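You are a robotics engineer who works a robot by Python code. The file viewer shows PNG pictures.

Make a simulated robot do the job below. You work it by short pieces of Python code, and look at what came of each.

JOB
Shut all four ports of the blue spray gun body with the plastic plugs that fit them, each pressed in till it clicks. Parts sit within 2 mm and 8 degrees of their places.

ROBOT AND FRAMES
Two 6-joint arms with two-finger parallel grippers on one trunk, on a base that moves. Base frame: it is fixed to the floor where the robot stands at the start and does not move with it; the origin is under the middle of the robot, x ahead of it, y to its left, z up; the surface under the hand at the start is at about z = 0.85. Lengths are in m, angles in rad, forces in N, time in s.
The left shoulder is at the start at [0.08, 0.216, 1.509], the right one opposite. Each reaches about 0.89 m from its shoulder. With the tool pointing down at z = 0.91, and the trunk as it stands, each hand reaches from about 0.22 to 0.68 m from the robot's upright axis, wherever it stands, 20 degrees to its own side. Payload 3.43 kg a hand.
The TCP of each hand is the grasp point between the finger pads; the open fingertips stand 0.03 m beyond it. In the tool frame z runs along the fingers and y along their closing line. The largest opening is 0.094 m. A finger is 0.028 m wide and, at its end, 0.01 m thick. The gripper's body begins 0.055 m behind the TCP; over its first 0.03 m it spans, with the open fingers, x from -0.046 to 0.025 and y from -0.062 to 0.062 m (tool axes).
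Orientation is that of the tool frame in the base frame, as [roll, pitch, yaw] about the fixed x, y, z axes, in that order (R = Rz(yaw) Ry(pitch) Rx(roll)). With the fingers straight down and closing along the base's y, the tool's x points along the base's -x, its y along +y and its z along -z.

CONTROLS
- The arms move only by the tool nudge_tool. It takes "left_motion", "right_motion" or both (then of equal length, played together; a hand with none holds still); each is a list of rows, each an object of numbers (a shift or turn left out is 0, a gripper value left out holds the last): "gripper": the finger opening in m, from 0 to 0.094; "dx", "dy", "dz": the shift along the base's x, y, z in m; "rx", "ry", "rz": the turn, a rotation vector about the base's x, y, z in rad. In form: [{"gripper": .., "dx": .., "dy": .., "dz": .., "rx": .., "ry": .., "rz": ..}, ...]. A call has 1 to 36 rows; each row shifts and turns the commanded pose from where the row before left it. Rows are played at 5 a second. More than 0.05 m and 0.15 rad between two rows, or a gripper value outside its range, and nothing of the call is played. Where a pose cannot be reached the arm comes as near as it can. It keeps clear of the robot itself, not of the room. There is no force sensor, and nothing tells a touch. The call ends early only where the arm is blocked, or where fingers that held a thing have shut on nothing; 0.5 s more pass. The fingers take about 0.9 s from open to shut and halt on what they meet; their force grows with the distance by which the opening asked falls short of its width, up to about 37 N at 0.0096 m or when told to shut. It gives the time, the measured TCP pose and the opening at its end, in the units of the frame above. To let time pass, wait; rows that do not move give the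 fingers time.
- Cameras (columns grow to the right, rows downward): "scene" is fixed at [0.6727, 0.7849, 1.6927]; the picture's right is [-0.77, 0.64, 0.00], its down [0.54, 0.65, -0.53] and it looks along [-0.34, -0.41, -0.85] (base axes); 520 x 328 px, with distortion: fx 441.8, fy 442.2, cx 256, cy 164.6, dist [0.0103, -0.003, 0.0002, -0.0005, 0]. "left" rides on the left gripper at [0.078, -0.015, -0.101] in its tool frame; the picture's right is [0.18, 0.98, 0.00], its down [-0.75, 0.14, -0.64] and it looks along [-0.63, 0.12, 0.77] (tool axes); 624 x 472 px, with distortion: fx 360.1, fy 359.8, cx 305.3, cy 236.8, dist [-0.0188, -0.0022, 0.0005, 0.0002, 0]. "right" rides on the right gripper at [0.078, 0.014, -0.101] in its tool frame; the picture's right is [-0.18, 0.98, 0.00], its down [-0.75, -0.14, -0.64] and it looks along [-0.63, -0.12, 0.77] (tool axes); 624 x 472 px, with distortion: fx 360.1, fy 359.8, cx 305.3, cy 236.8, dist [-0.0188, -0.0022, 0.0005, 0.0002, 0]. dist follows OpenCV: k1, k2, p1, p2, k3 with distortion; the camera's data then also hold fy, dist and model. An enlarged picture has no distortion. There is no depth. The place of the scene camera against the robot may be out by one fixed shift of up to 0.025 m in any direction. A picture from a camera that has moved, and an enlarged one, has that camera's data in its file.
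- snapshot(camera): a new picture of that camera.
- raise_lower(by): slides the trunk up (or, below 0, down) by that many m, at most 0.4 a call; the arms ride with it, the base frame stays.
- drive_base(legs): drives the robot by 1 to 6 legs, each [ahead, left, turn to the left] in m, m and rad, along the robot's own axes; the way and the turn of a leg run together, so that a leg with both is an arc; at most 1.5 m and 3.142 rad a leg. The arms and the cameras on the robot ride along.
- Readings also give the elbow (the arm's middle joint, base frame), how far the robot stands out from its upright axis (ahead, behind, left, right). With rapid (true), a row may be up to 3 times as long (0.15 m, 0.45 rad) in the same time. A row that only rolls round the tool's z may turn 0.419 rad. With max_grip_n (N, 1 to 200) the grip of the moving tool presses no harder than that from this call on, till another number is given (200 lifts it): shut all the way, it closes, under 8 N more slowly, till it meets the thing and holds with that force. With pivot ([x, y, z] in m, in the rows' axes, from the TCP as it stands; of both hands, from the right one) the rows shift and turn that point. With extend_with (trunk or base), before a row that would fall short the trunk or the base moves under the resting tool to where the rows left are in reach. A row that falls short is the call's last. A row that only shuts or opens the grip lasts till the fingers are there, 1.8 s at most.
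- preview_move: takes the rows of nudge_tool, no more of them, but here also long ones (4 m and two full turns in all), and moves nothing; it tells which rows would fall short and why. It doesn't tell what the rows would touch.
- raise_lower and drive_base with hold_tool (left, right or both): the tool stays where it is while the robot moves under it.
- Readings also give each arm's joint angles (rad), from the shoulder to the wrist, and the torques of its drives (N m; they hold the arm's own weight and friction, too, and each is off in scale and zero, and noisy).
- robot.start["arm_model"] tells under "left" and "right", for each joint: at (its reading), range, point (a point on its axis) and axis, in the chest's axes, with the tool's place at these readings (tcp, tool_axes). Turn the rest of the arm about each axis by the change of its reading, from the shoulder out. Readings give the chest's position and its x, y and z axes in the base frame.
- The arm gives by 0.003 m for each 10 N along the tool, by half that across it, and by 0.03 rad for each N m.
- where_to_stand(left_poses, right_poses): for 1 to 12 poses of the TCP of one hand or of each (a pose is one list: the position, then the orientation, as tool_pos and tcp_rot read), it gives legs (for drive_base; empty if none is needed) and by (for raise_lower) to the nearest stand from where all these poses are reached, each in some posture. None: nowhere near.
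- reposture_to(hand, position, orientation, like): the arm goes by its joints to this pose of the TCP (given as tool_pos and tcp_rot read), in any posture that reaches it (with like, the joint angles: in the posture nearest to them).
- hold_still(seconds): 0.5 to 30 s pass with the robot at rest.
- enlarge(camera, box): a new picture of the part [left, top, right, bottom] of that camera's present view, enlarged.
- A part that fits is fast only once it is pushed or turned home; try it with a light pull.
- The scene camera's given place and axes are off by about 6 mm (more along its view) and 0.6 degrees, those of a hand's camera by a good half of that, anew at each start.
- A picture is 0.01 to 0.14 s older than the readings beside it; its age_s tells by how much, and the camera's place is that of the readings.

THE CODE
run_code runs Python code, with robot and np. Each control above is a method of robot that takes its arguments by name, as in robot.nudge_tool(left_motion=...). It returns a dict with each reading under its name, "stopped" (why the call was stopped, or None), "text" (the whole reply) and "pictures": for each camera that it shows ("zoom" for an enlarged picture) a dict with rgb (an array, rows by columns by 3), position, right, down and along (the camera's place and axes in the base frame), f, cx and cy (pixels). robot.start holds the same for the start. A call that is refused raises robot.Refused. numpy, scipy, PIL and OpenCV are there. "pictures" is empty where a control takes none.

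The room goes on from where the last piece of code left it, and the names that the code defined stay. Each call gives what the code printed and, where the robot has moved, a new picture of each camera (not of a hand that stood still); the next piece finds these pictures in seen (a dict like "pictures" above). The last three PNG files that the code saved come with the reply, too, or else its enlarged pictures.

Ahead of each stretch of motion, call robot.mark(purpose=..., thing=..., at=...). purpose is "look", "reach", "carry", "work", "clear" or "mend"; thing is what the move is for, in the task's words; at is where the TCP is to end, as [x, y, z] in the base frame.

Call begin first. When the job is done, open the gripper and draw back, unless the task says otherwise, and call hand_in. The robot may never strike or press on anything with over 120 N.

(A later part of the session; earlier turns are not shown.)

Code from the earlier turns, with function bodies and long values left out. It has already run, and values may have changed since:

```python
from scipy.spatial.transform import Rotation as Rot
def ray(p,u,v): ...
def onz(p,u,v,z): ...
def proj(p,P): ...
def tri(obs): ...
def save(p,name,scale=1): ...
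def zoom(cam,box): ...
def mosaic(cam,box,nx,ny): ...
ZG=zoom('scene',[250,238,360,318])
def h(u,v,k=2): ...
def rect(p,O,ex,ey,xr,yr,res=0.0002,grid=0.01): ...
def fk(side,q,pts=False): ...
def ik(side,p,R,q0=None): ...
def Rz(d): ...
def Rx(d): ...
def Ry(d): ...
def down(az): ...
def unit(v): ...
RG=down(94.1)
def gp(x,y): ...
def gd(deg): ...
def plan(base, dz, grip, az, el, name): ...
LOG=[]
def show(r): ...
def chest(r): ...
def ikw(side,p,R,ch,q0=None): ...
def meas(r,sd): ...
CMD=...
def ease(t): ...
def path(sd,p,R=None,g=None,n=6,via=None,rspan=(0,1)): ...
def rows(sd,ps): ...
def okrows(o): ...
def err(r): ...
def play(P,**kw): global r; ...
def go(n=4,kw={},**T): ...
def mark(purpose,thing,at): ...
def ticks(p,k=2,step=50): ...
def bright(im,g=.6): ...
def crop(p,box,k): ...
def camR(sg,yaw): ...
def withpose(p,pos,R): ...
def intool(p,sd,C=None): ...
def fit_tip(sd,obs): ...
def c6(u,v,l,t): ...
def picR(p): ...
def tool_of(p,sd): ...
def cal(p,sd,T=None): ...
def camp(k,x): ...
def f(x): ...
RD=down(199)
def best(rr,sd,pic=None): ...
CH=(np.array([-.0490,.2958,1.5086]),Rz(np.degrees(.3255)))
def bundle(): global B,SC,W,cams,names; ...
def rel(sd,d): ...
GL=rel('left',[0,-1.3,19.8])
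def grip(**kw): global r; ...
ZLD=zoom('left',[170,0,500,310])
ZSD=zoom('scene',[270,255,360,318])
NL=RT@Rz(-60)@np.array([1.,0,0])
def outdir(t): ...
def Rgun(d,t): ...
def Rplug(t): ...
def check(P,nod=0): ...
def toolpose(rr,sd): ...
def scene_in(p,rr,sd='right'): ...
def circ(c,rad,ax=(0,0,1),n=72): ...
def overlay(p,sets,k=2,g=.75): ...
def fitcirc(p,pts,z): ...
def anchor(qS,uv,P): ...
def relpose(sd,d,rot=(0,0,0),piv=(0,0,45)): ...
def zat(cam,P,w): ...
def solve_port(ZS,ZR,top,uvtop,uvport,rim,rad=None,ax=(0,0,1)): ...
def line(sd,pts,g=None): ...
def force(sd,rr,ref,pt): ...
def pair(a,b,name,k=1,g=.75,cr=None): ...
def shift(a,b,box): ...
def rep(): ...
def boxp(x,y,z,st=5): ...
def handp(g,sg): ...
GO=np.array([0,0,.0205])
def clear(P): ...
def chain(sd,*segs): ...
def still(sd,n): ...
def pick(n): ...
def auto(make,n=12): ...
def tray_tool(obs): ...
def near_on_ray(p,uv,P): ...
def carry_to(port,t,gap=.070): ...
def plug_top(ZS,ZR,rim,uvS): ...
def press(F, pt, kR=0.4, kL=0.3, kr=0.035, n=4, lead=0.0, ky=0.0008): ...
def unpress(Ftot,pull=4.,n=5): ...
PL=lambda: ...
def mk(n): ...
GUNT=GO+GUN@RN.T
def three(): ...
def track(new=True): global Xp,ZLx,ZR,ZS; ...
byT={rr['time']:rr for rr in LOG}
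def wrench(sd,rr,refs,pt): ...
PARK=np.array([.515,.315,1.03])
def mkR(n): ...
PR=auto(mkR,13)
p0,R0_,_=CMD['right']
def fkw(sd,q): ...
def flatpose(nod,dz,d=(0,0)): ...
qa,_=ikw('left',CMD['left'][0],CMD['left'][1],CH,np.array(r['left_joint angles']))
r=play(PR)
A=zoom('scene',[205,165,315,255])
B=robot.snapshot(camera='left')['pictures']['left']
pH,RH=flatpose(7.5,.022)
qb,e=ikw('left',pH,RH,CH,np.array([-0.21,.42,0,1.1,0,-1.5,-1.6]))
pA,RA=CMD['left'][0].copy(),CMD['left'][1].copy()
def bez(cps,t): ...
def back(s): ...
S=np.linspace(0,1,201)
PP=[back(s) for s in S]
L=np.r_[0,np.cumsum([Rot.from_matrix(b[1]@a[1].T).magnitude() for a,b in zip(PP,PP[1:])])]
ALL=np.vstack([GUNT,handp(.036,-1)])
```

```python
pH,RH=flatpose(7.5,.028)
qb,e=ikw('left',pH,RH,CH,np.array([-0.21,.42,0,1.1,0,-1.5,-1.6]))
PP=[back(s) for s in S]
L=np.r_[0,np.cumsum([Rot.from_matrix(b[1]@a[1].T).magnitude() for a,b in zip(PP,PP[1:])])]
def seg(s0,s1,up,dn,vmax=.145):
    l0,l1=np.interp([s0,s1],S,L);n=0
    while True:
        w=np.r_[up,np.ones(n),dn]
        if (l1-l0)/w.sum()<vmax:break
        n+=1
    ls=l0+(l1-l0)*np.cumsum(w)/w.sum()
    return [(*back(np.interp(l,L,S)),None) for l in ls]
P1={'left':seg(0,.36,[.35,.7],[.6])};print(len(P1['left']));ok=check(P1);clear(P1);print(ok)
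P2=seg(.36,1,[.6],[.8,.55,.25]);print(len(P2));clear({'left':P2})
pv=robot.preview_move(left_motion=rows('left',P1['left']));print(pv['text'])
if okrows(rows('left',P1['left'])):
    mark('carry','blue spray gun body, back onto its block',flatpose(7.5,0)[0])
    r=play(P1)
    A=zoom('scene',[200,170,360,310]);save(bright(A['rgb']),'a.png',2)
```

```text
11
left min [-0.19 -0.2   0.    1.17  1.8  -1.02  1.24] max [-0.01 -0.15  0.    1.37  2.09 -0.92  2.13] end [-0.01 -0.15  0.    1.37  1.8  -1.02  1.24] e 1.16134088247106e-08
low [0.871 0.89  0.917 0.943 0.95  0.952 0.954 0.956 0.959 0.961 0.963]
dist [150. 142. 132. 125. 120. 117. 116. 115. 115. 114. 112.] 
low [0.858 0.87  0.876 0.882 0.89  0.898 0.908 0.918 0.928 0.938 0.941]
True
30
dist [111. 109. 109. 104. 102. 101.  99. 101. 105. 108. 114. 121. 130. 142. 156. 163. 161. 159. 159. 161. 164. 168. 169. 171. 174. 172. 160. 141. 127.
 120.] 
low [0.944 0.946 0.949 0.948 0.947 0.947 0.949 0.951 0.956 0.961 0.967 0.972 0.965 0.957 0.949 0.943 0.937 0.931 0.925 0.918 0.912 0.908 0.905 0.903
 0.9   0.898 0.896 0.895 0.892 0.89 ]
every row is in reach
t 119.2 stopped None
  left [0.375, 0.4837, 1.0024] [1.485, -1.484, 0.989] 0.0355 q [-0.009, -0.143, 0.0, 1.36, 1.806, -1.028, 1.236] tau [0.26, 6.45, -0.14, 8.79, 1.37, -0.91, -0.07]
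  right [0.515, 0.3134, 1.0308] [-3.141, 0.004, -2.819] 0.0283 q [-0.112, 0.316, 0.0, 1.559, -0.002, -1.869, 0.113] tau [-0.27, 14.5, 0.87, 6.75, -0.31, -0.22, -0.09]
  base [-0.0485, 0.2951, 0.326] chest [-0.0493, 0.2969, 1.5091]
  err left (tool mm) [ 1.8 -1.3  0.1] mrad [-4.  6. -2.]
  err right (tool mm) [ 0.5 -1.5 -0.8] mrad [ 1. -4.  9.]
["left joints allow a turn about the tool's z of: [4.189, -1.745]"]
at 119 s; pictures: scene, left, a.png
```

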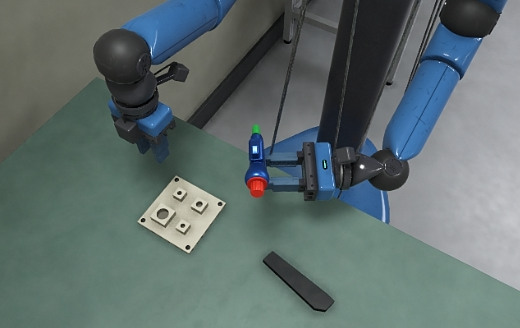

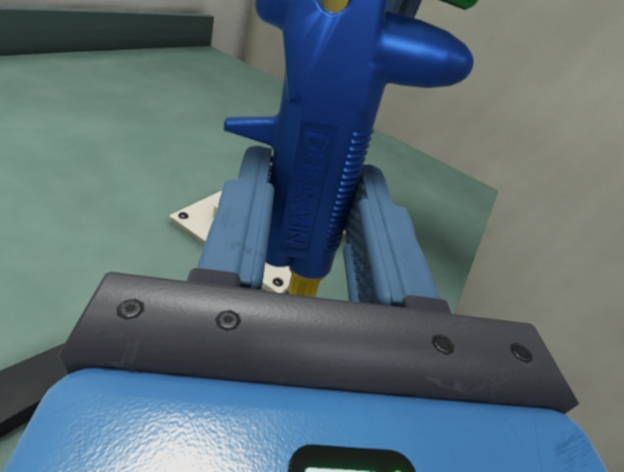

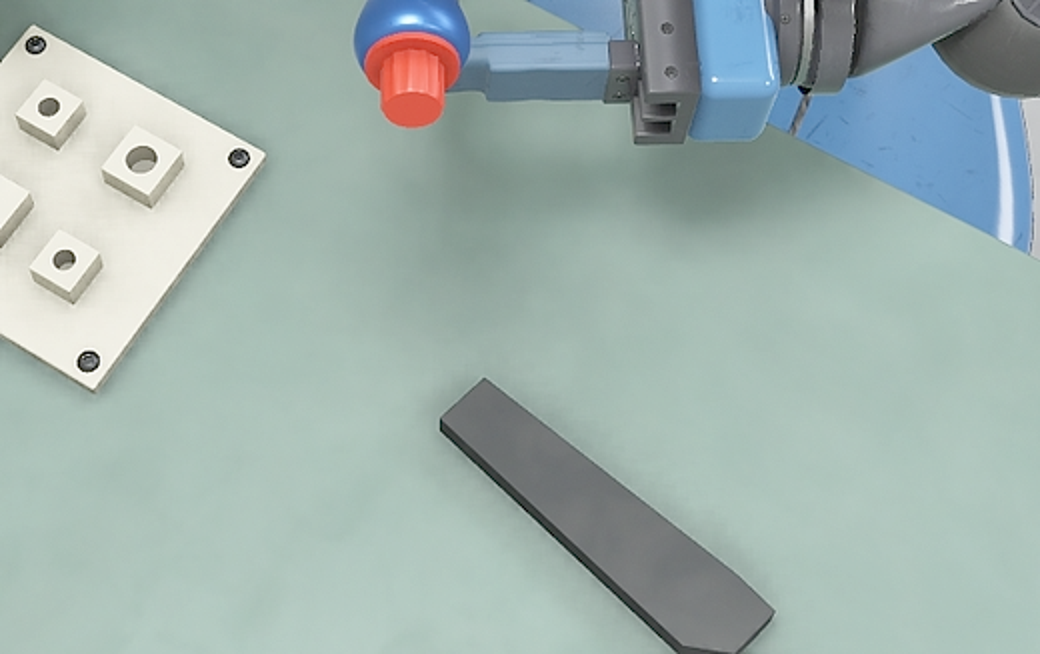

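```python
names=[]
for k,v in list(globals().items()):
    if isinstance(v,dict) and 'rgb' in v and 'position' in v:
        names.append((k,np.round(v['position'],3).tolist(),round(float(v['f'])),np.asarray(v['rgb']).shape))
for n_ in names:print(n_)
print([(x['time'],list(x['pictures'])) for x in LOG[:14]])
A=zoom('scene',[215,118,301,204]);save(bright(A['rgb']),'a.png',2)
LN=robot.snapshot(camera='left')['pictures']['left']
save(bright(ZG['rgb']),'b.png',2)
```

```text
('zs', [0.673, 0.785, 1.693], 1480, (327, 520, 3))
('zl', [0.279, 0.478, 1.102], 788, (471, 624, 3))
('S0', [0.673, 0.785, 1.693], 442, (328, 520, 3))
('L0', [0.279, 0.478, 1.102], 360, (472, 624, 3))
('R0', [0.427, 0.057, 1.187], 360, (472, 624, 3))
('ZP', [0.673, 0.785, 1.693], 1648, (327, 520, 3))
('ZG', [0.673, 0.785, 1.693], 1813, (327, 520, 3))
('ZL', [0.279, 0.478, 1.102], 849, (471, 624, 3))
('ZL2', [0.279, 0.478, 1.102], 1052, (471, 624, 3))
('Zh', [0.673, 0.785, 1.693], 3226, (327, 520, 3))
('pp', [0.426, 0.056, 1.186], 360, (472, 624, 3))
('LB', [0.436, 0.655, 1.057], 360, (472, 624, 3))
('RB', [0.423, 0.216, 1.091], 360, (472, 624, 3))
('ZLB', [0.436, 0.655, 1.057], 796, (471, 624, 3))
('ZRB', [0.423, 0.216, 1.091], 826, (471, 624, 3))
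('FL', [0.436, 0.655, 1.057], 798, (471, 624, 3))
('FR', [0.423, 0.216, 1.091], 1017, (471, 624, 3))
('A', [0.673, 0.785, 1.693], 1036, (327, 520, 3))
('B', [0.303, 0.555, 0.926], 360, (472, 624, 3))
('ZLC', [0.427, 0.66, 1.017], 643, (471, 624, 3))
('ZRC', [0.406, 0.379, 1.033], 669, (471, 624, 3))
('ZRC2', [0.406, 0.379, 1.033], 2106, (471, 624, 3))
('ZLD', [0.424, 0.66, 0.998], 539, (471, 624, 3))
('ZRD', [0.404, 0.377, 1.008], 1987, (471, 624, 3))
('ZSD', [0.673, 0.785, 1.693], 2304, (327, 520, 3))
('ZLE', [0.425, 0.66, 1.005], 539, (471, 624, 3))
('ZRE', [0.406, 0.376, 1.033], 1987, (471, 624, 3))
('ZSE', [0.673, 0.785, 1.693], 2304, (327, 520, 3))
('ZLF', [0.425, 0.661, 1.02], 539, (471, 624, 3))
('ZSF', [0.673, 0.785, 1.693], 2304, (327, 520, 3))
('ZLG', [0.338, 0.598, 0.965], 539, (471, 624, 3))
('ZSG', [0.673, 0.785, 1.693], 2672, (327, 520, 3))
('ZRG', [0.298, 0.379, 1.185], 2152, (471, 624, 3))
('ZSG2', [0.673, 0.785, 1.693], 1436, (327, 520, 3))
('ZRG2', [0.298, 0.379, 1.185], 1010, (471, 624, 3))
('qR', [0.078, 0.013, -0.103], 2152, (471, 624, 3))
('qS', [-0.554, 0.006, -0.55], 2672, (327, 520, 3))
('qG', [0.078, 0.013, -0.103], 2152, (471, 624, 3))
('qS2', [-0.643, 0.004, -0.248], 1436, (327, 520, 3))
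('ZS', [0.673, 0.785, 1.693], 2672, (327, 520, 3))
('ZR', [0.342, 0.428, 1.082], 2152, (471, 624, 3))
('ZLx', [0.302, 0.557, 0.927], 758, (471, 624, 3))
('B_', [0.078, 0.014, -0.152], 2156, (471, 624, 3))
('ZSH', [0.673, 0.785, 1.693], 2672, (327, 520, 3))
('ZLH', [0.319, 0.572, 0.995], 539, (471, 624, 3))
('ZRH', [0.474, 0.346, 1.034], 1865, (471, 624, 3))
('qF', [0.078, 0.013, -0.103], 360, (472, 624, 3))
('ZRI', [0.426, 0.331, 1.007], 2111, (471, 624, 3))
('q2', [0.06, 0.013, -0.075], 2152, (471, 624, 3))
('L_ref', [0.358, 0.618, 0.988], 758, (471, 624, 3))
('ZRK', [0.426, 0.332, 1.033], 2104, (471, 624, 3))
('ZSK', [0.673, 0.785, 1.693], 1985, (327, 520, 3))
('ZR2', [0.336, 0.422, 1.112], 2111, (471, 624, 3))
('ZSM', [0.673, 0.785, 1.693], 2672, (327, 520, 3))
('ZRM', [0.356, 0.443, 1.11], 1868, (471, 624, 3))
('ZSM2', [0.673, 0.785, 1.693], 2297, (327, 520, 3))
('ZSK2', [0.673, 0.785, 1.693], 1985, (327, 520, 3))
('qM', [0.078, 0.013, -0.103], 1868, (471, 624, 3))
('ZR3', [0.339, 0.425, 1.076], 2111, (471, 624, 3))
('Z', [0.673, 0.785, 1.693], 1813, (327, 520, 3))
('ZR4', [0.342, 0.43, 1.074], 2111, (471, 624, 3))
('ZR5', [0.342, 0.426, 1.084], 2111, (471, 624, 3))
('ZR6', [0.342, 0.43, 1.071], 2111, (471, 624, 3))
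[(1.8, []), (4.8, []), (11.0, []), (13.0, []), (14.1, []), (15.2, []), (16.8, []), (18.0, []), (23.8, []), (26.0, []), (28.3, []), (29.3, []), (30.9, []), (34.1, [])]
at 119 s; pictures: a.png, b.png
```

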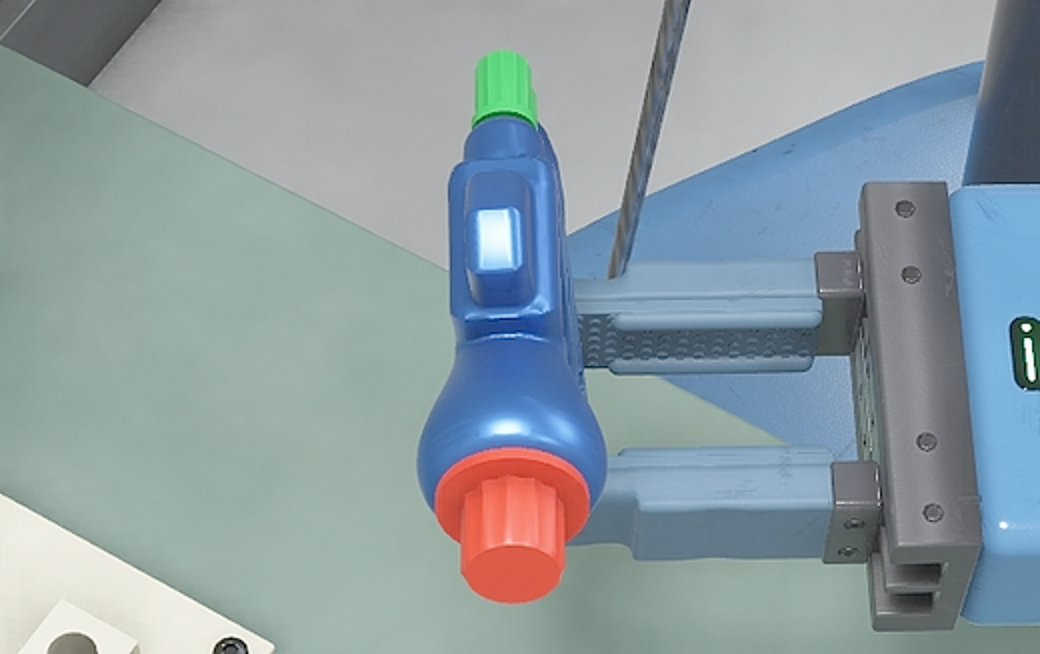

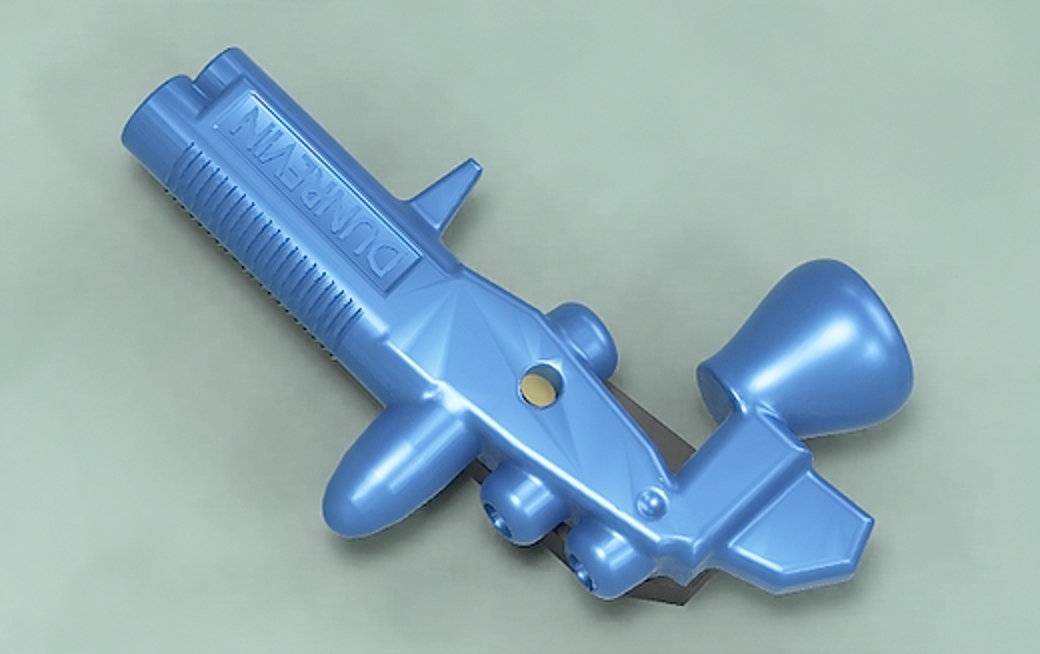

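```python
k_=ZLD['f']/360.1;l_=305.3-ZLD['cx']/k_;t_=236.8-ZLD['cy']/k_;print(l_,t_,624/k_,471/k_)
BOXL=[round(l_),max(0,round(t_)),round(l_+624/k_),round(t_+471/k_)];print(BOXL)
ZN=zoom('left',BOXL);print(ZN['f'],ZN['cx'],ZN['cy'],ZLD['f'],ZLD['cx'],ZLD['cy'])
pair(ZLD,ZN,'a.png',1.3,.6)
```

```text
127.32030786350151 -4.15712166172105 416.7329376854599 314.55322700296733
[127, 0, 544, 310]
529.4 266.1 358.9 539.2 266.5 360.8
at 119 s; pictures: a.png
```

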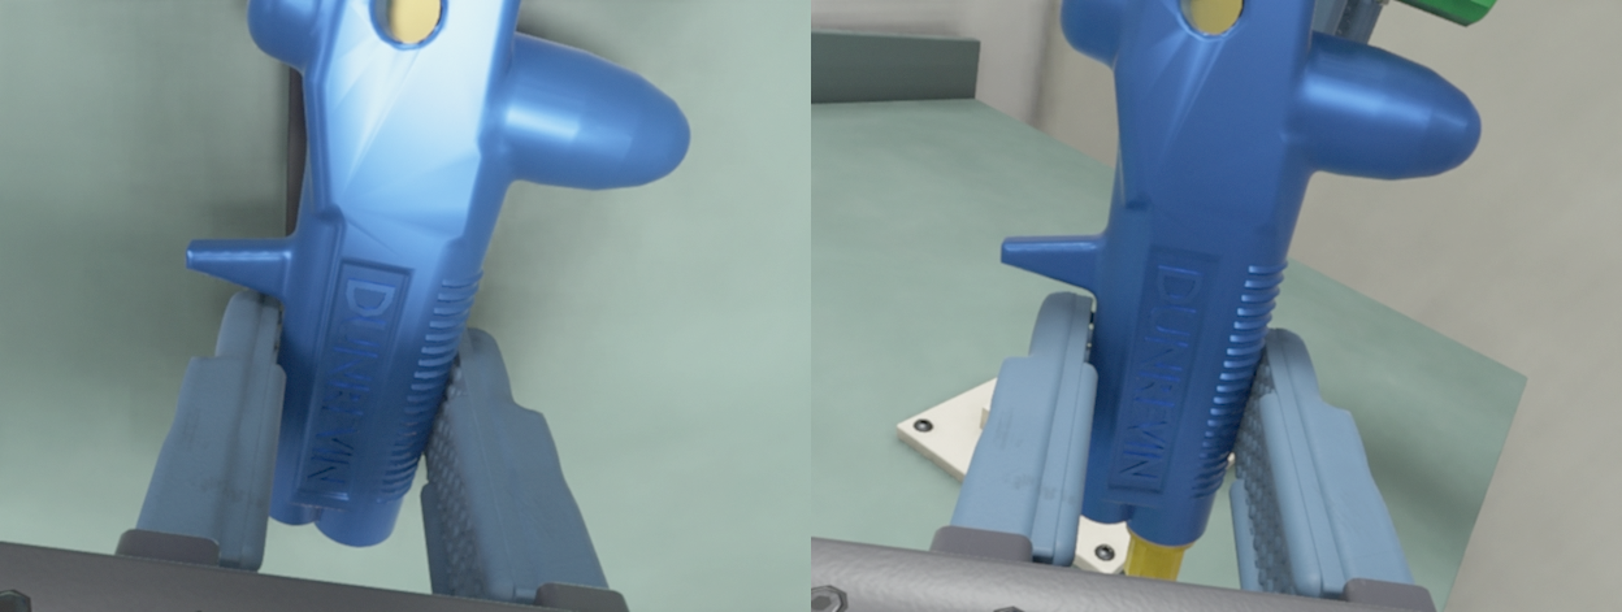

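```python
from scipy.optimize import least_squares
def camtool(p):
    q=dict(p);Rc=Rot.from_matrix(np.array([[.18,.98,0],[-.75,.14,-.64],[-.63,.12,.77]]).T).as_matrix()
    q.update(position=np.array([.078,-.015,-.101]),right=Rc[:,0],down=Rc[:,1],along=Rc[:,2]);return q
def hitz(q,u,v,z):
    d=q['along']+q['right']*(u-q['cx'])/q['f']+q['down']*(v-q['cy'])/q['f'];return q['position']+d*(z-q['position'][2])/d[2]
F0=[(690,135,.0205),(187,255,.019),(411,47,.0105),(341,257,.011),(293,499,.011),(349,503,.011),(600,189,.019)]
F1=np.array([(669.5,128),(191,250),(402,36),(341,246),(298,500),(351,507),(583,179)])/1.3
q0_=camtool(ZLD);XG=np.array([hitz(q0_,u/1.3,v/1.3,z) for u,v,z in F0]);print((XG*1e3).round(1))
def nodfit(pic,F1,idx=slice(None)):
    q1=camtool(pic)
    f=lambda x:np.r_[(proj(q1,(XG[idx]-GO)@Ry(-x[0]).T+GO+np.array([x[1],x[3],x[2]])*1e-3)-F1).ravel(),x[1:]*.3]
    s=least_squares(f,[4,0,0,0]);print(s.x.round(2),np.abs(s.fun).max().round(1));return s.x
nodfit(ZN,F1)
pv=robot.preview_move(left_motion=rows('left',P2));print(pv['text']);print(check({'left':P2}))
```

```text
[[ 57.5  45.4  20.5]
 [ 23.  -33.5  19. ]
 [ 62.6  -3.   10.5]
 [ 31.   -7.1  11. ]
 [-24.4  -7.6  11. ]
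 [-23.4   4.5  11. ]
 [ 47.2  34.   19. ]]
[ 7.09  0.19 -0.43 -0.13] 3.9
every row is in reach
left min [-0.27 -0.11  0.    1.08 -0.13 -1.72 -1.55] max [ 0.15  0.4   0.    1.36  1.72 -1.1   1.08] end [-0.27  0.4   0.    1.08 -0.13 -1.49 -1.55] e 2.491485010475126e-08
low [0.964 0.966 0.969 0.971 0.974 0.977 0.98  0.983 0.986 0.989 0.985 0.976 0.969 0.962 0.956 0.951 0.946 0.943 0.937 0.931 0.927 0.924 0.921 0.919
 0.914 0.909 0.905 0.902 0.894 0.889]
True
at 119 s; pictures: scene
```

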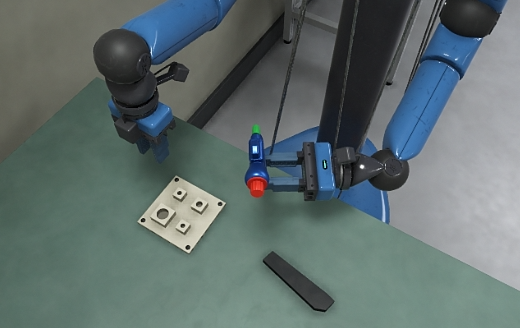

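```python
print([(hitz(q0_,u/1.3,v/1.3,.0322)*1e3).round(1) for u,v in((289,70),(288,230))])
mark('carry','blue spray gun body, back onto its block',flatpose(7.5,0)[0])
r=play({'left':P2})
ZN2=zoom('left',BOXL);ZSN=zoom('scene',[240,228,370,320])
pair(ZN,ZN2,'a.png',1.3,.6);save(bright(ZSN['rgb']),'b.png',2)
```

```text
[array([ 52.6, -20. ,  32.2]), array([ 25.5, -16.6,  32.2])]
t 126.4 stopped None
  left [0.4465, 0.5827, 0.9254] [3.139, -0.136, 1.647] 0.0355 q [-0.269, 0.407, 0.0, 1.087, -0.136, -1.496, -1.543] tau [-0.55, 15.81, -0.13, 7.81, -0.59, 0.05, -0.01]
  right [0.5151, 0.3136, 1.0307] [-3.141, 0.003, -2.819] 0.0283 q [-0.112, 0.316, 0.0, 1.559, -0.002, -1.869, 0.113] tau [-0.14, 15.05, 0.94, 7.27, -0.22, -0.08, -0.08]
  base [-0.0485, 0.2951, 0.326] chest [-0.0492, 0.2972, 1.5091]
  err left (tool mm) [ 2.6  1.6 -1. ] mrad [-2.  5. -5.]
  err right (tool mm) [ 0.4 -1.4 -0.7] mrad [ 1. -3.  9.]
["left joints allow a turn about the tool's z of: [1.396, -4.538]"]
at 126 s; pictures: scene, left, a.png, b.png
```

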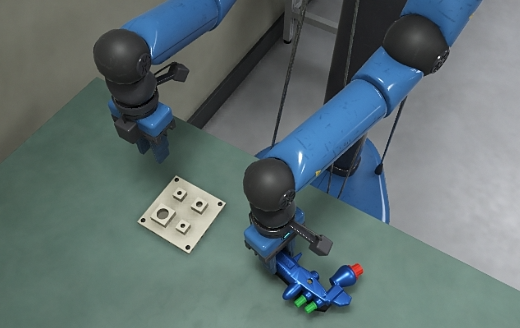

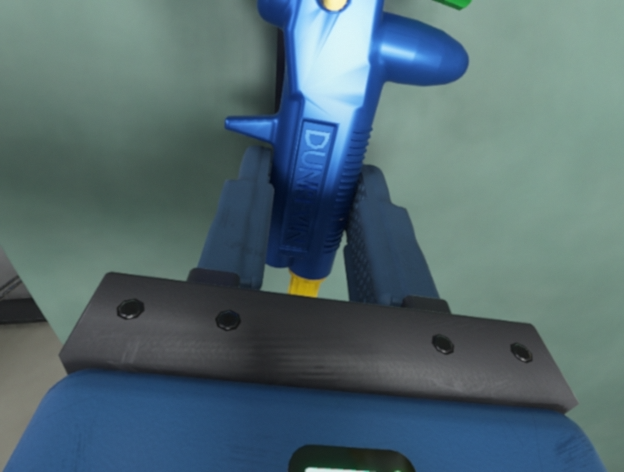

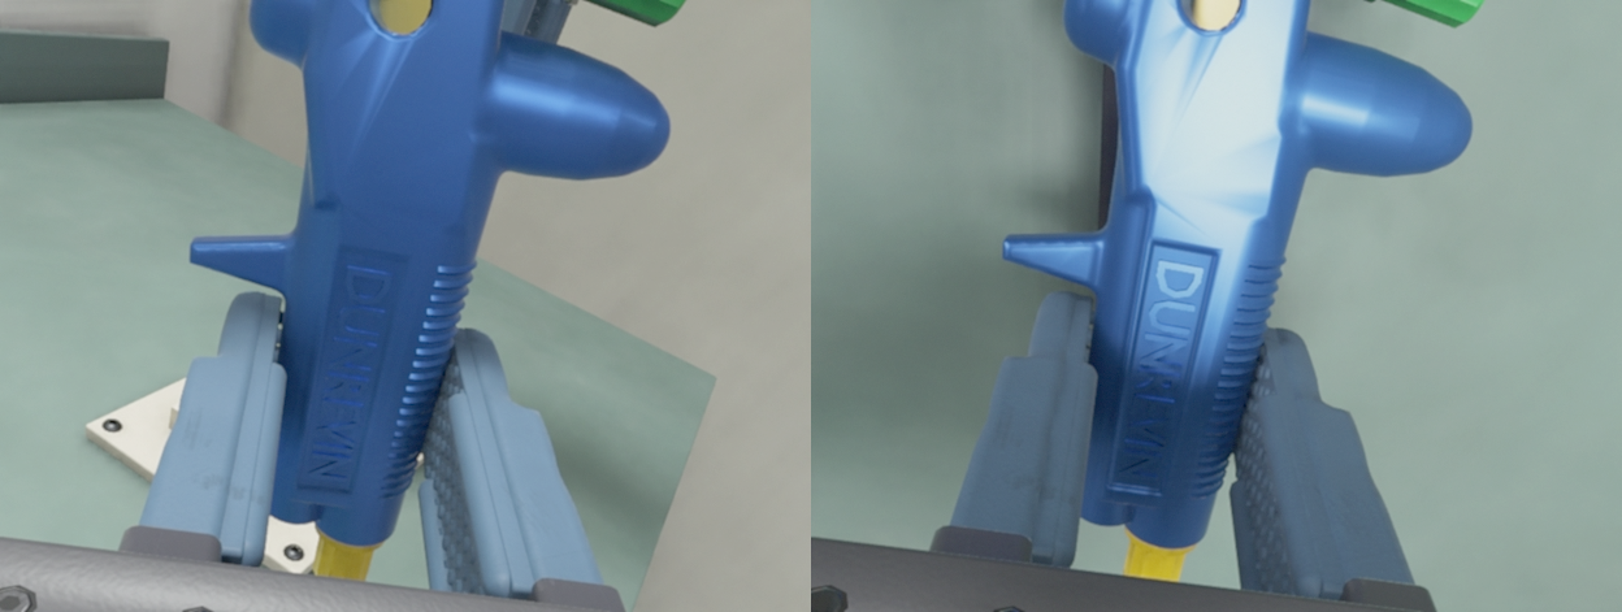

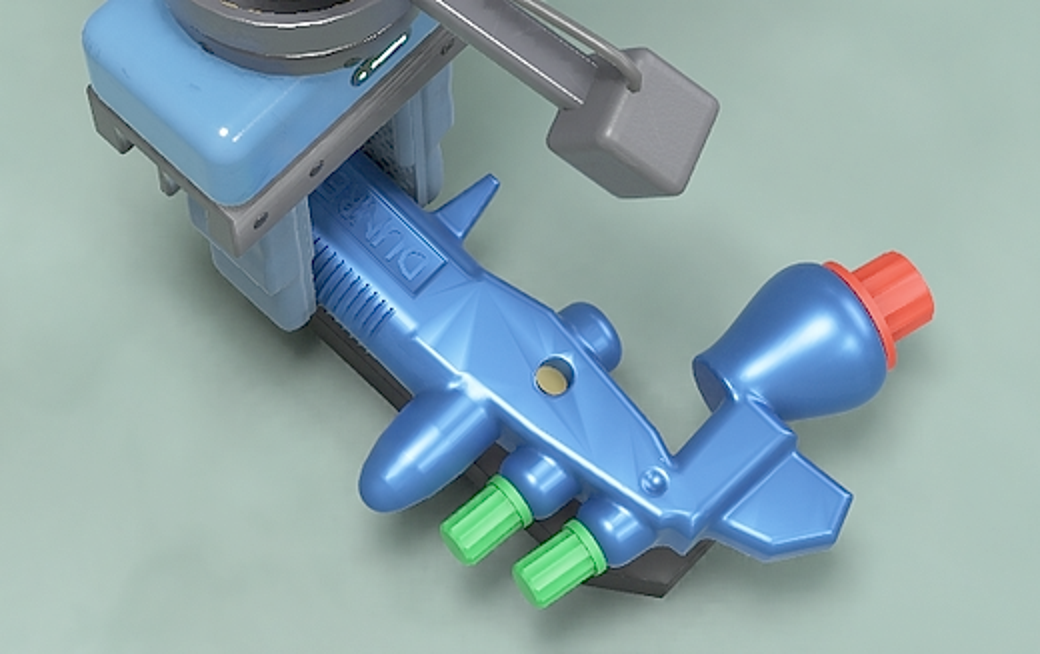

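```python
x=nodfit(ZN2,np.array([(661,127),(192,248),(401,33),(342,240),(298,500),(352,506),(576,177)])/1.3)
nd=float(np.clip(x[0]+.5,8,10.5));pF,RF=flatpose(nd,0.0)
pc,Rc=CMD['left'][0].copy(),CMD['left'][1].copy();rv=Rot.from_matrix(RF@Rc.T).as_rotvec()
ps=[(pc+(pF-pc)*t,Rot.from_rotvec(rv*min(1,t*1.25)).as_matrix()@Rc,None) for t in(.2,.48,.72,.87,.95,1)]
mark('carry','blue spray gun body, back onto its block',pF)
r=play({'left':ps})
print(toolpose(r,'left')[0]+toolpose(r,'left')[1]@GO,toolpose(byT[15.2],'left')[0]+toolpose(byT[15.2],'left')[1]@GO,byT[15.2]['left_joint torques'],byT[14.1]['left_joint torques'])
ZN3=zoom('left',BOXL);ZS3=zoom('scene',[270,255,360,318])
pair(ZLD,ZN3,'a.png',1.3,.6);pair(ZSD,ZS3,'b.png',1.7)
```

```text
[10.04 -0.05  0.35 -0.08] 3.6
t 127.9 stopped None
  left [0.4457, 0.5792, 0.8976] [3.141, -0.188, 1.645] 0.0355 q [-0.295, 0.435, 0.0, 0.949, -0.192, -1.395, -1.492] tau [-0.64, 15.63, -0.35, 7.75, -0.56, -0.2, -0.04]
  right [0.5151, 0.3136, 1.0307] [-3.141, 0.003, -2.819] 0.0283 q [-0.112, 0.316, 0.0, 1.559, -0.002, -1.869, 0.113] tau [-0.04, 13.64, 1.41, 6.87, -0.24, -0.19, -0.08]
  base [-0.0485, 0.2951, 0.326] chest [-0.0492, 0.2972, 1.5091]
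  err left (tool mm) [ 0.4  0.5 -1.7] mrad [-0.  5. -3.]
  err right (tool mm) [ 0.4 -1.4 -0.7] mrad [ 1. -3.  9.]
["left joints allow a turn about the tool's z of: [1.396, -4.363]"]
[0.4459 0.5828 0.8783] [0.4459 0.5828 0.8755] [0.35, 14.31, 0.04, 6.33, 0.01, -0.04, -0.15] [0.28, 14.72, -0.17, 6.96, -0.08, 0.0, -0.05]
at 128 s; pictures: scene, left, a.png, b.png
```

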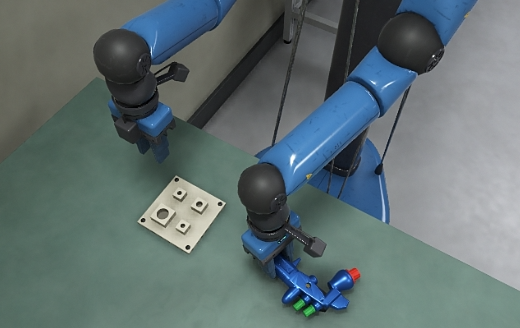

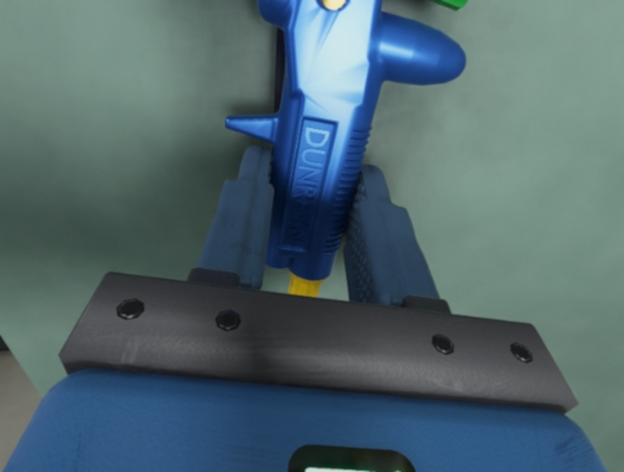

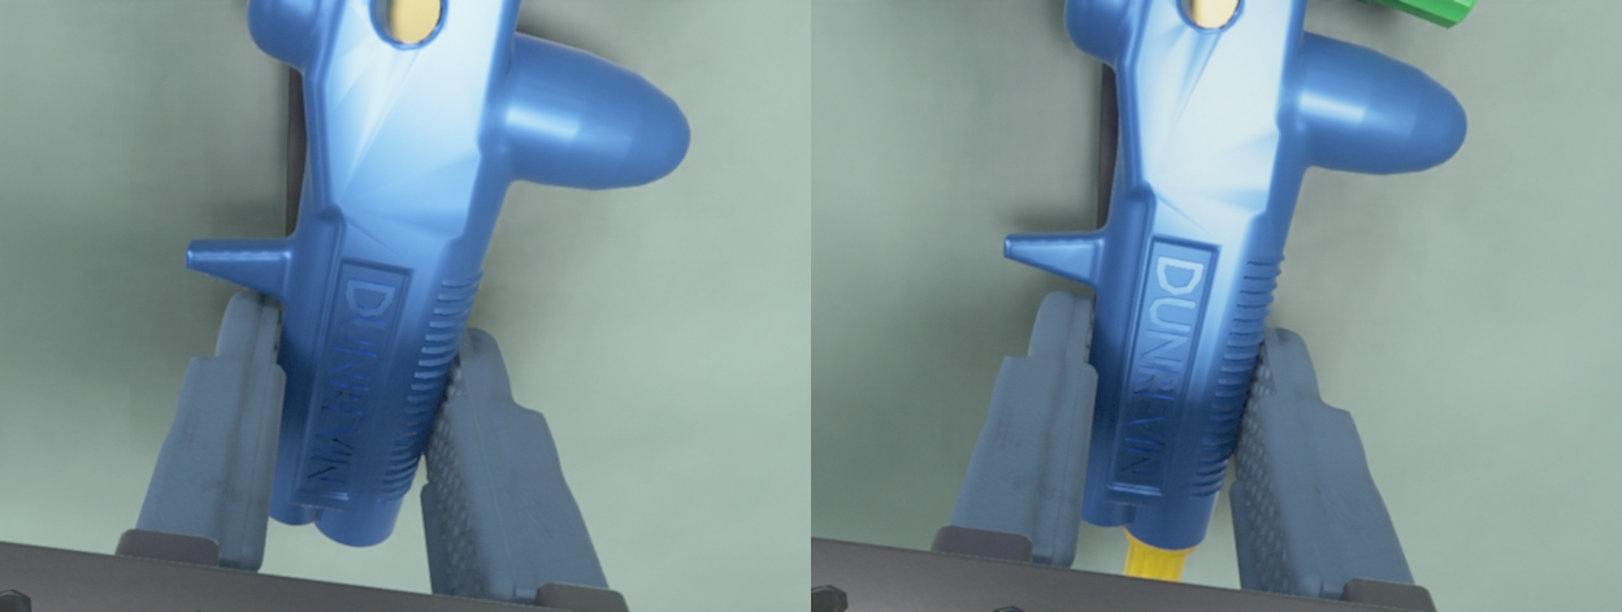

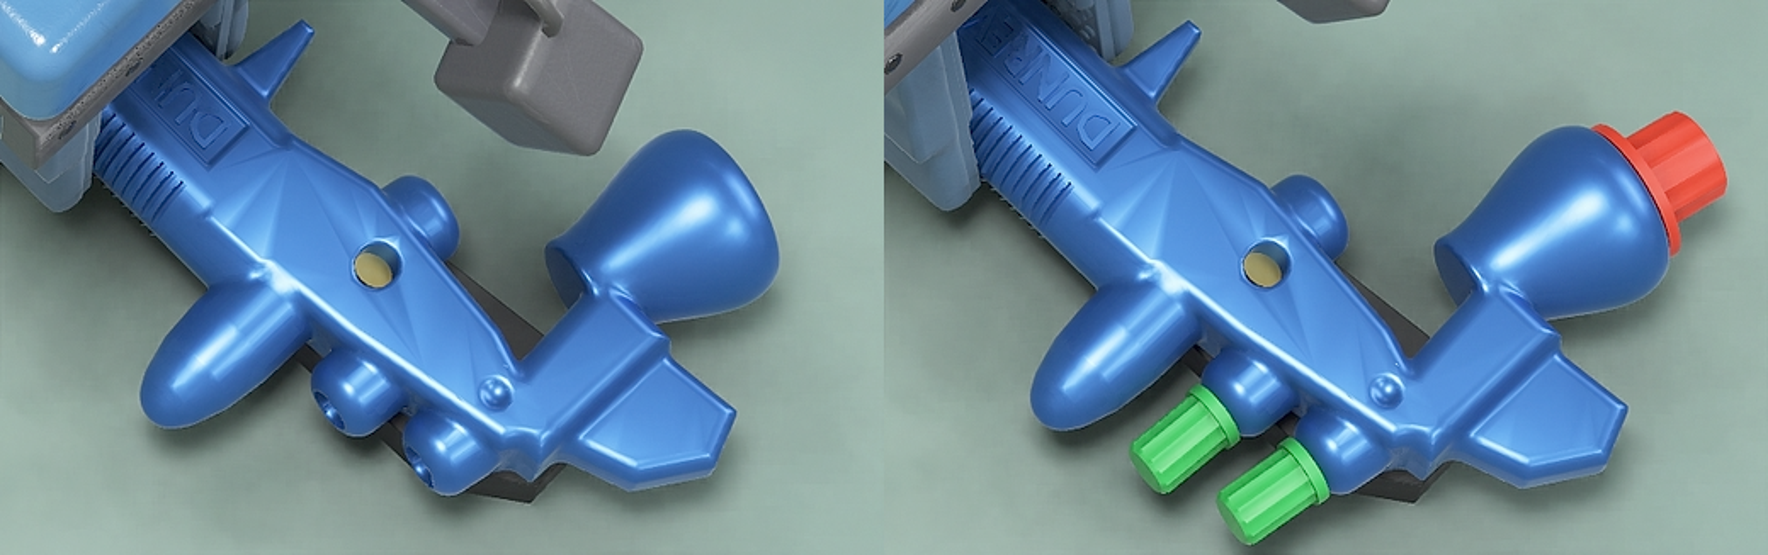

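```python
pF2=CMD['left'][0]+[0,0,-.0024]
mark('carry','blue spray gun body, back onto its block',pF2)
r=play({'left':[(pF2,CMD['left'][1],None)]})
print(toolpose(r,'left')[0]+toolpose(r,'left')[1]@GO)
mark('clear','blue spray gun body',pF2)
r=play({'left':[(pF2,CMD['left'][1],.062)]})
ZN4=zoom('left',BOXL);ZS4=zoom('scene',[270,255,360,318])
pair(ZN3,ZN4,'a.png',1.3,.6);pair(ZSD,ZS4,'b.png',1.7)
```

```text
t 128.3 stopped None
  left [0.4455, 0.5791, 0.8975] [3.141, -0.189, 1.645] 0.0355 q [-0.295, 0.436, 0.0, 0.942, -0.192, -1.389, -1.492] tau [0.27, 14.04, -0.16, 5.77, -0.52, -0.06, -0.01]
  right [0.5148, 0.3139, 1.0293] [-3.141, 0.004, -2.819] 0.0283 q [-0.112, 0.316, 0.0, 1.559, -0.002, -1.869, 0.113] tau [0.6, 13.75, 1.27, 6.49, -0.21, -0.01, -0.12]
  base [-0.0485, 0.2951, 0.326] chest [-0.05, 0.2964, 1.5084]
  err left (tool mm) [ 0.7  0.3 -4. ] mrad [-0.  6. -3.]
  err right (tool mm) [ 0.5 -1.   0.7] mrad [ 1. -4.  9.]
["left joints allow a turn about the tool's z of: [1.396, -4.363]"]
[0.4457 0.5828 0.8767]
t 129.0 stopped None
  left [0.4453, 0.5794, 0.894] [-3.14, -0.189, 1.645] 0.0624 q [-0.295, 0.438, 0.0, 0.932, -0.192, -1.382, -1.491] tau [-0.46, 14.11, -0.4, 7.15, -0.26, 0.03, -0.04]
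  right [0.5148, 0.3137, 1.0282] [-3.141, 0.003, -2.819] 0.0283 q [-0.112, 0.316, 0.0, 1.559, -0.002, -1.869, 0.113] tau [-0.32, 15.14, 0.77, 7.19, -0.23, -0.18, -0.12]
  base [-0.0485, 0.2952, 0.326] chest [-0.0486, 0.2955, 1.5078]
  err left (tool mm) [ 0.4  0.1 -0.5] mrad [ 2.  6. -3.]
  err right (tool mm) [ 0.6 -1.2  1.8] mrad [ 1. -3.  9.]
["left joints allow a turn about the tool's z of: [1.396, -4.363]"]
at 129 s; pictures: scene, left, a.png, b.png
```

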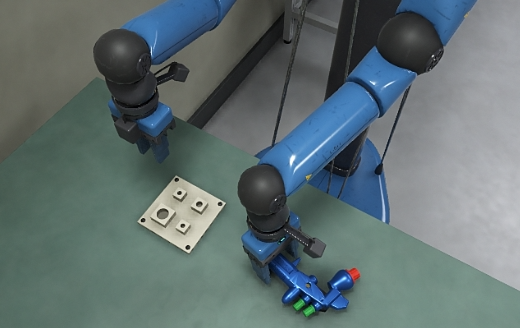

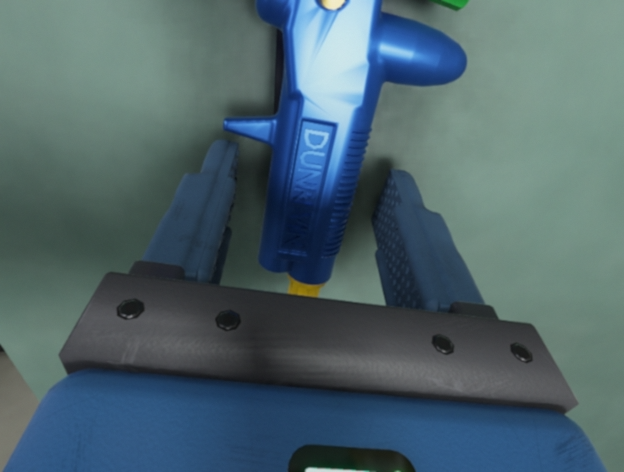

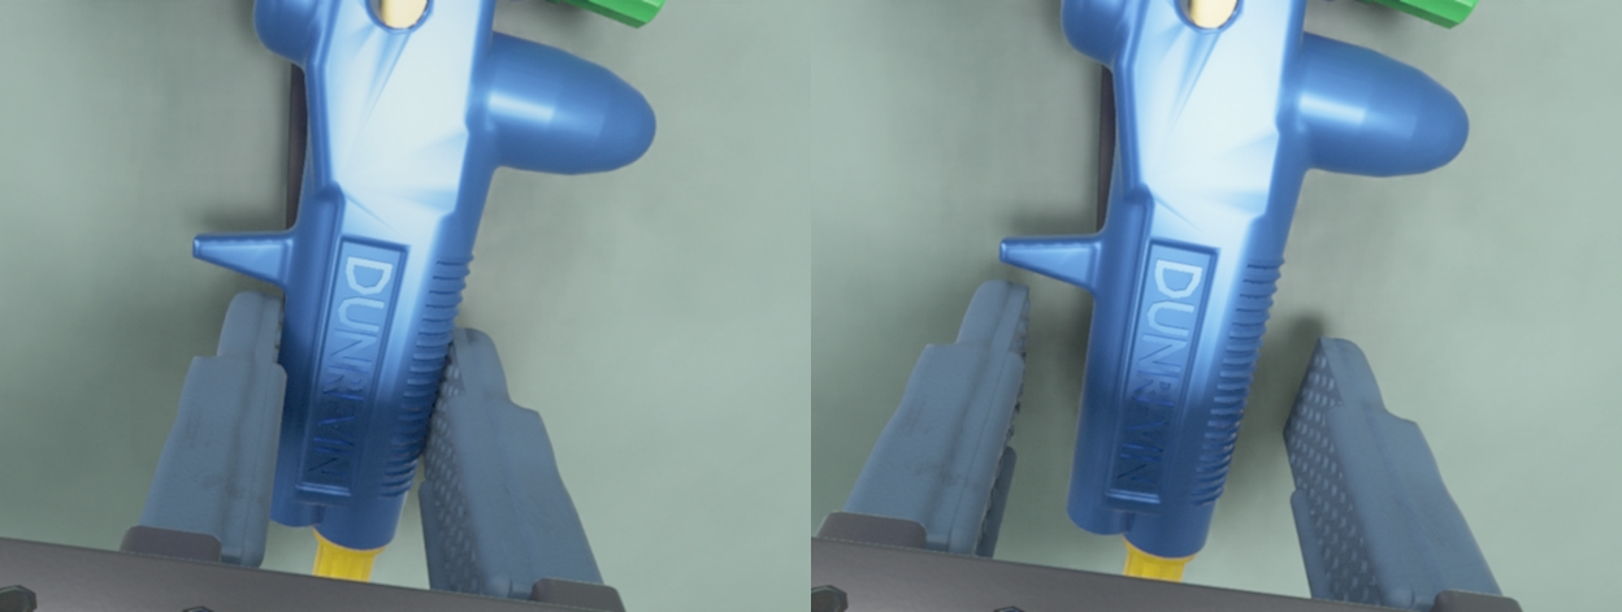

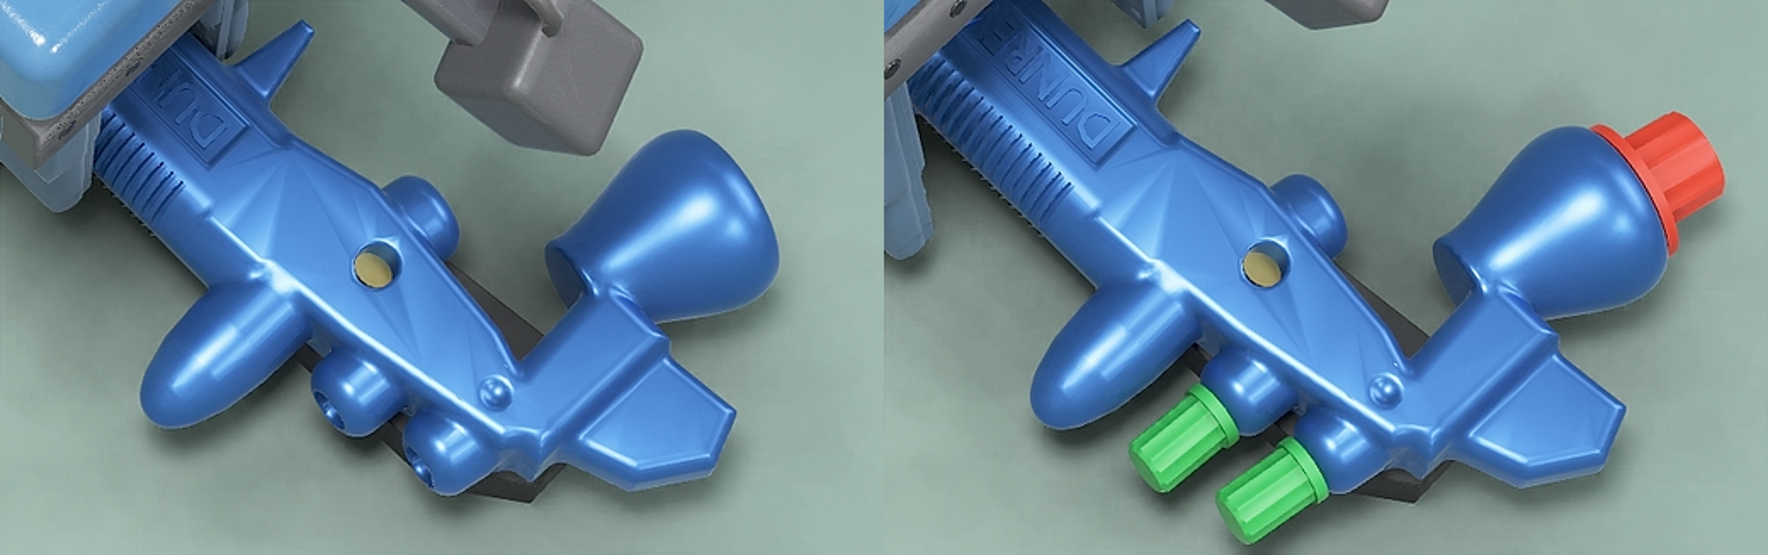

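```python
pE=np.array([.41,.555,1.015])
PE={'left':path('left',pE,None,n=7,via=[rel('left',[0,0,-55]),rel('left',[0,0,-95])])}
print(okrows(rows('left',PE['left'])),np.round([CMD['left'][1].T@(p-CMD['left'][0])*1e3 for p,R,g in PE['left']],1))
print(robot.preview_move(left_motion=rows('left',PE['left']))['text'])
mark('clear','blue spray gun body',pE)
r=play(PE)
E1=zoom('scene',[238,228,368,320]);save(bright(E1['rgb']),'a.png',2)
E2=zoom('scene',[225,222,311,276]);E3=zoom('scene',[275,258,361,316]);pair(E2,E3,'b.png',1.8)
```

```text
True [[   0.    -0.    -9. ]
 [   0.    -0.3  -31. ]
 [   0.1   -2.2  -58.2]
 [   0.2   -8.2  -84.3]
 [   0.5  -19.  -105.1]
 [   0.8  -31.  -118.6]
 [   1.   -36.8 -123.4]]
every row is in reach
t 130.9 stopped None
  left [0.4089, 0.556, 1.0172] [3.141, -0.189, 1.645] 0.0624 q [-0.344, 0.29, 0.0, 1.545, -0.195, -1.845, -1.531] tau [-0.18, 13.15, -0.09, 6.79, -0.26, -0.11, 0.05]
  right [0.5143, 0.3136, 1.0287] [-3.141, 0.004, -2.819] 0.0283 q [-0.112, 0.316, 0.0, 1.559, -0.002, -1.869, 0.113] tau [-0.11, 13.91, 1.06, 7.08, -0.23, -0.1, -0.1]
  base [-0.0485, 0.2951, 0.326] chest [-0.049, 0.2965, 1.5094]
  err left (tool mm) [ 1.5 -1.  -2. ] mrad [-0.  6. -3.]
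  err right (tool mm) [ 1.1 -1.1  1.3] mrad [ 1. -4.  9.]
["left joints allow a turn about the tool's z of: [1.396, -4.538]"]
at 131 s; pictures: scene, left, a.png, b.png
```

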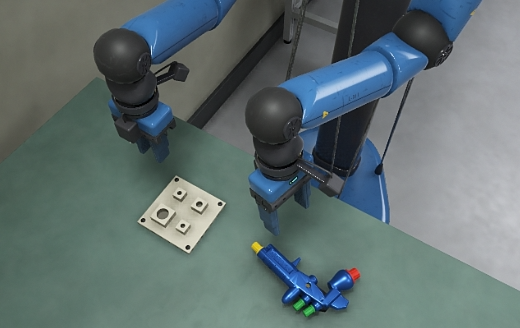

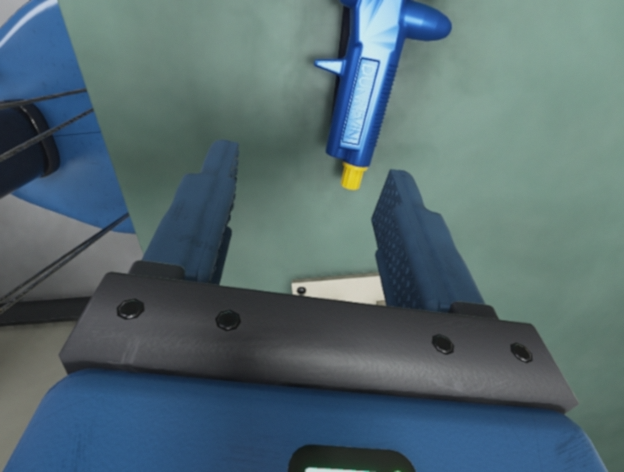

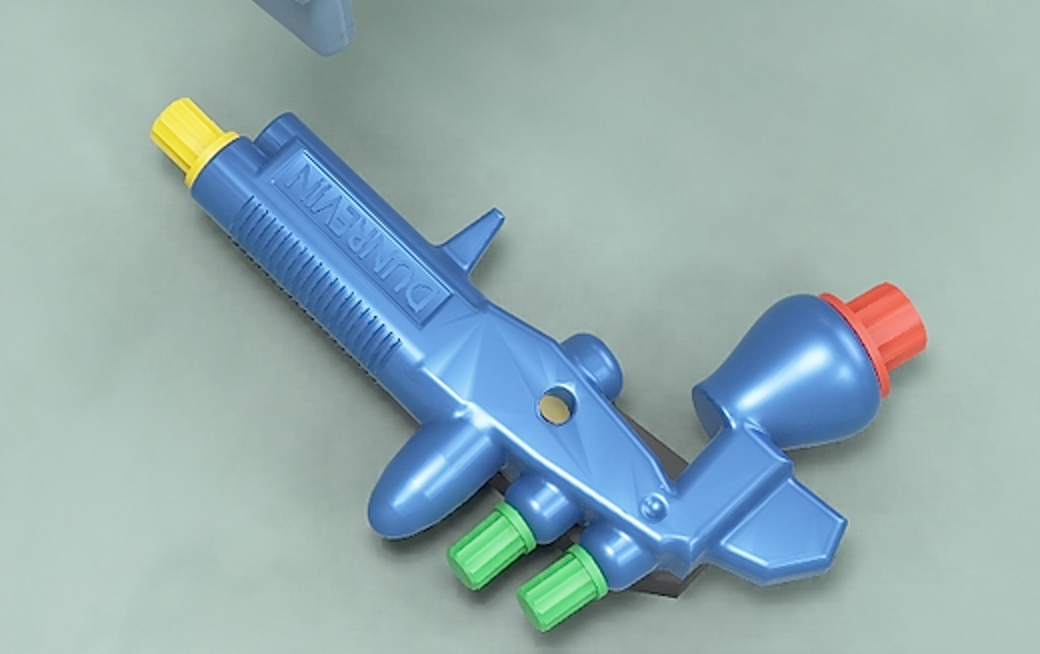

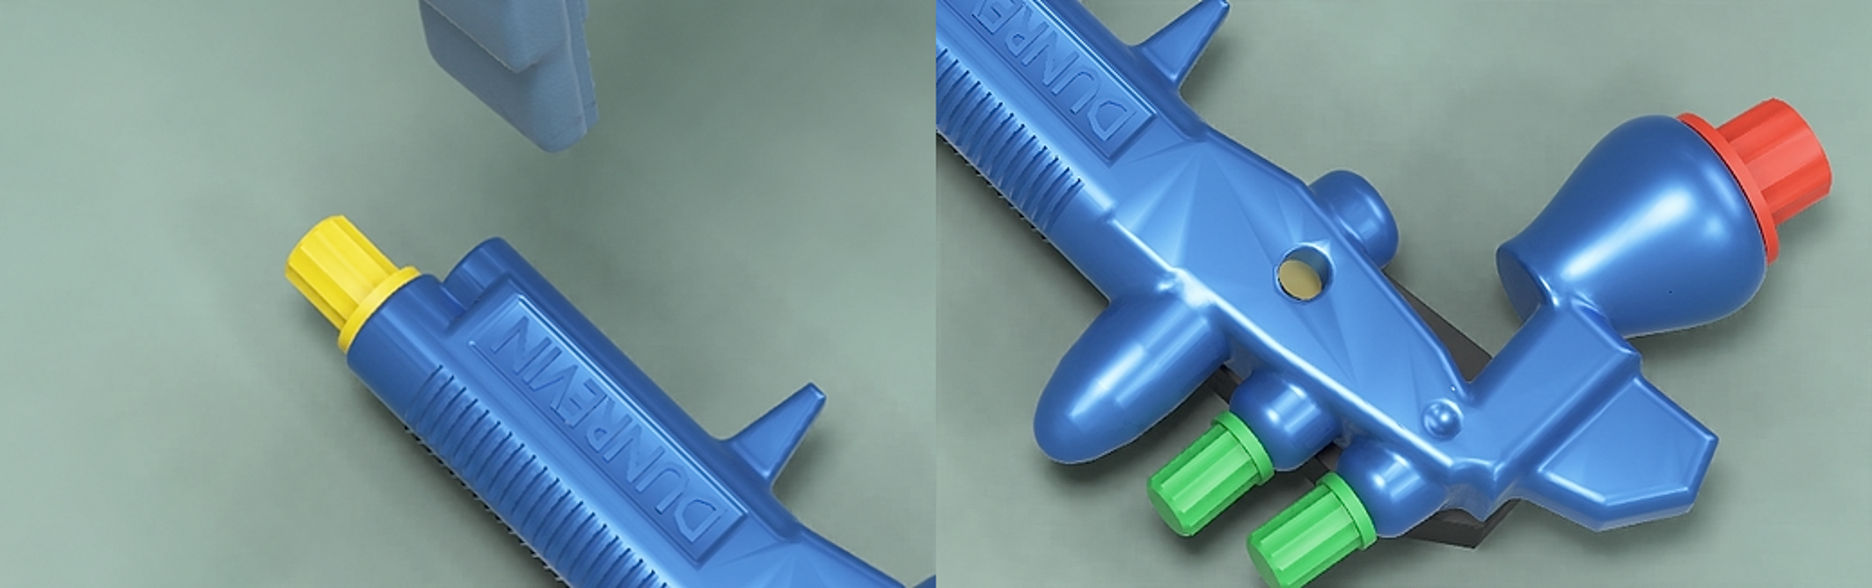

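```python
Y=zoom('left',[300,125,404,203]);save(bright(Y['rgb']),'a.png',1.5)
ZS5=zoom('scene',[270,255,360,318])
print('since release',shift(ZS4,ZS5,(130,60,500,320)),'against start',shift(ZSD,ZS5,(90,120,420,200)),'mm per px',.87/2304*1e3)
```

```text
since release [0.   0.01 0.98] against start [ 2.49 -1.11  0.92] mm per px 0.3776041666666667
at 131 s; pictures: a.png
```

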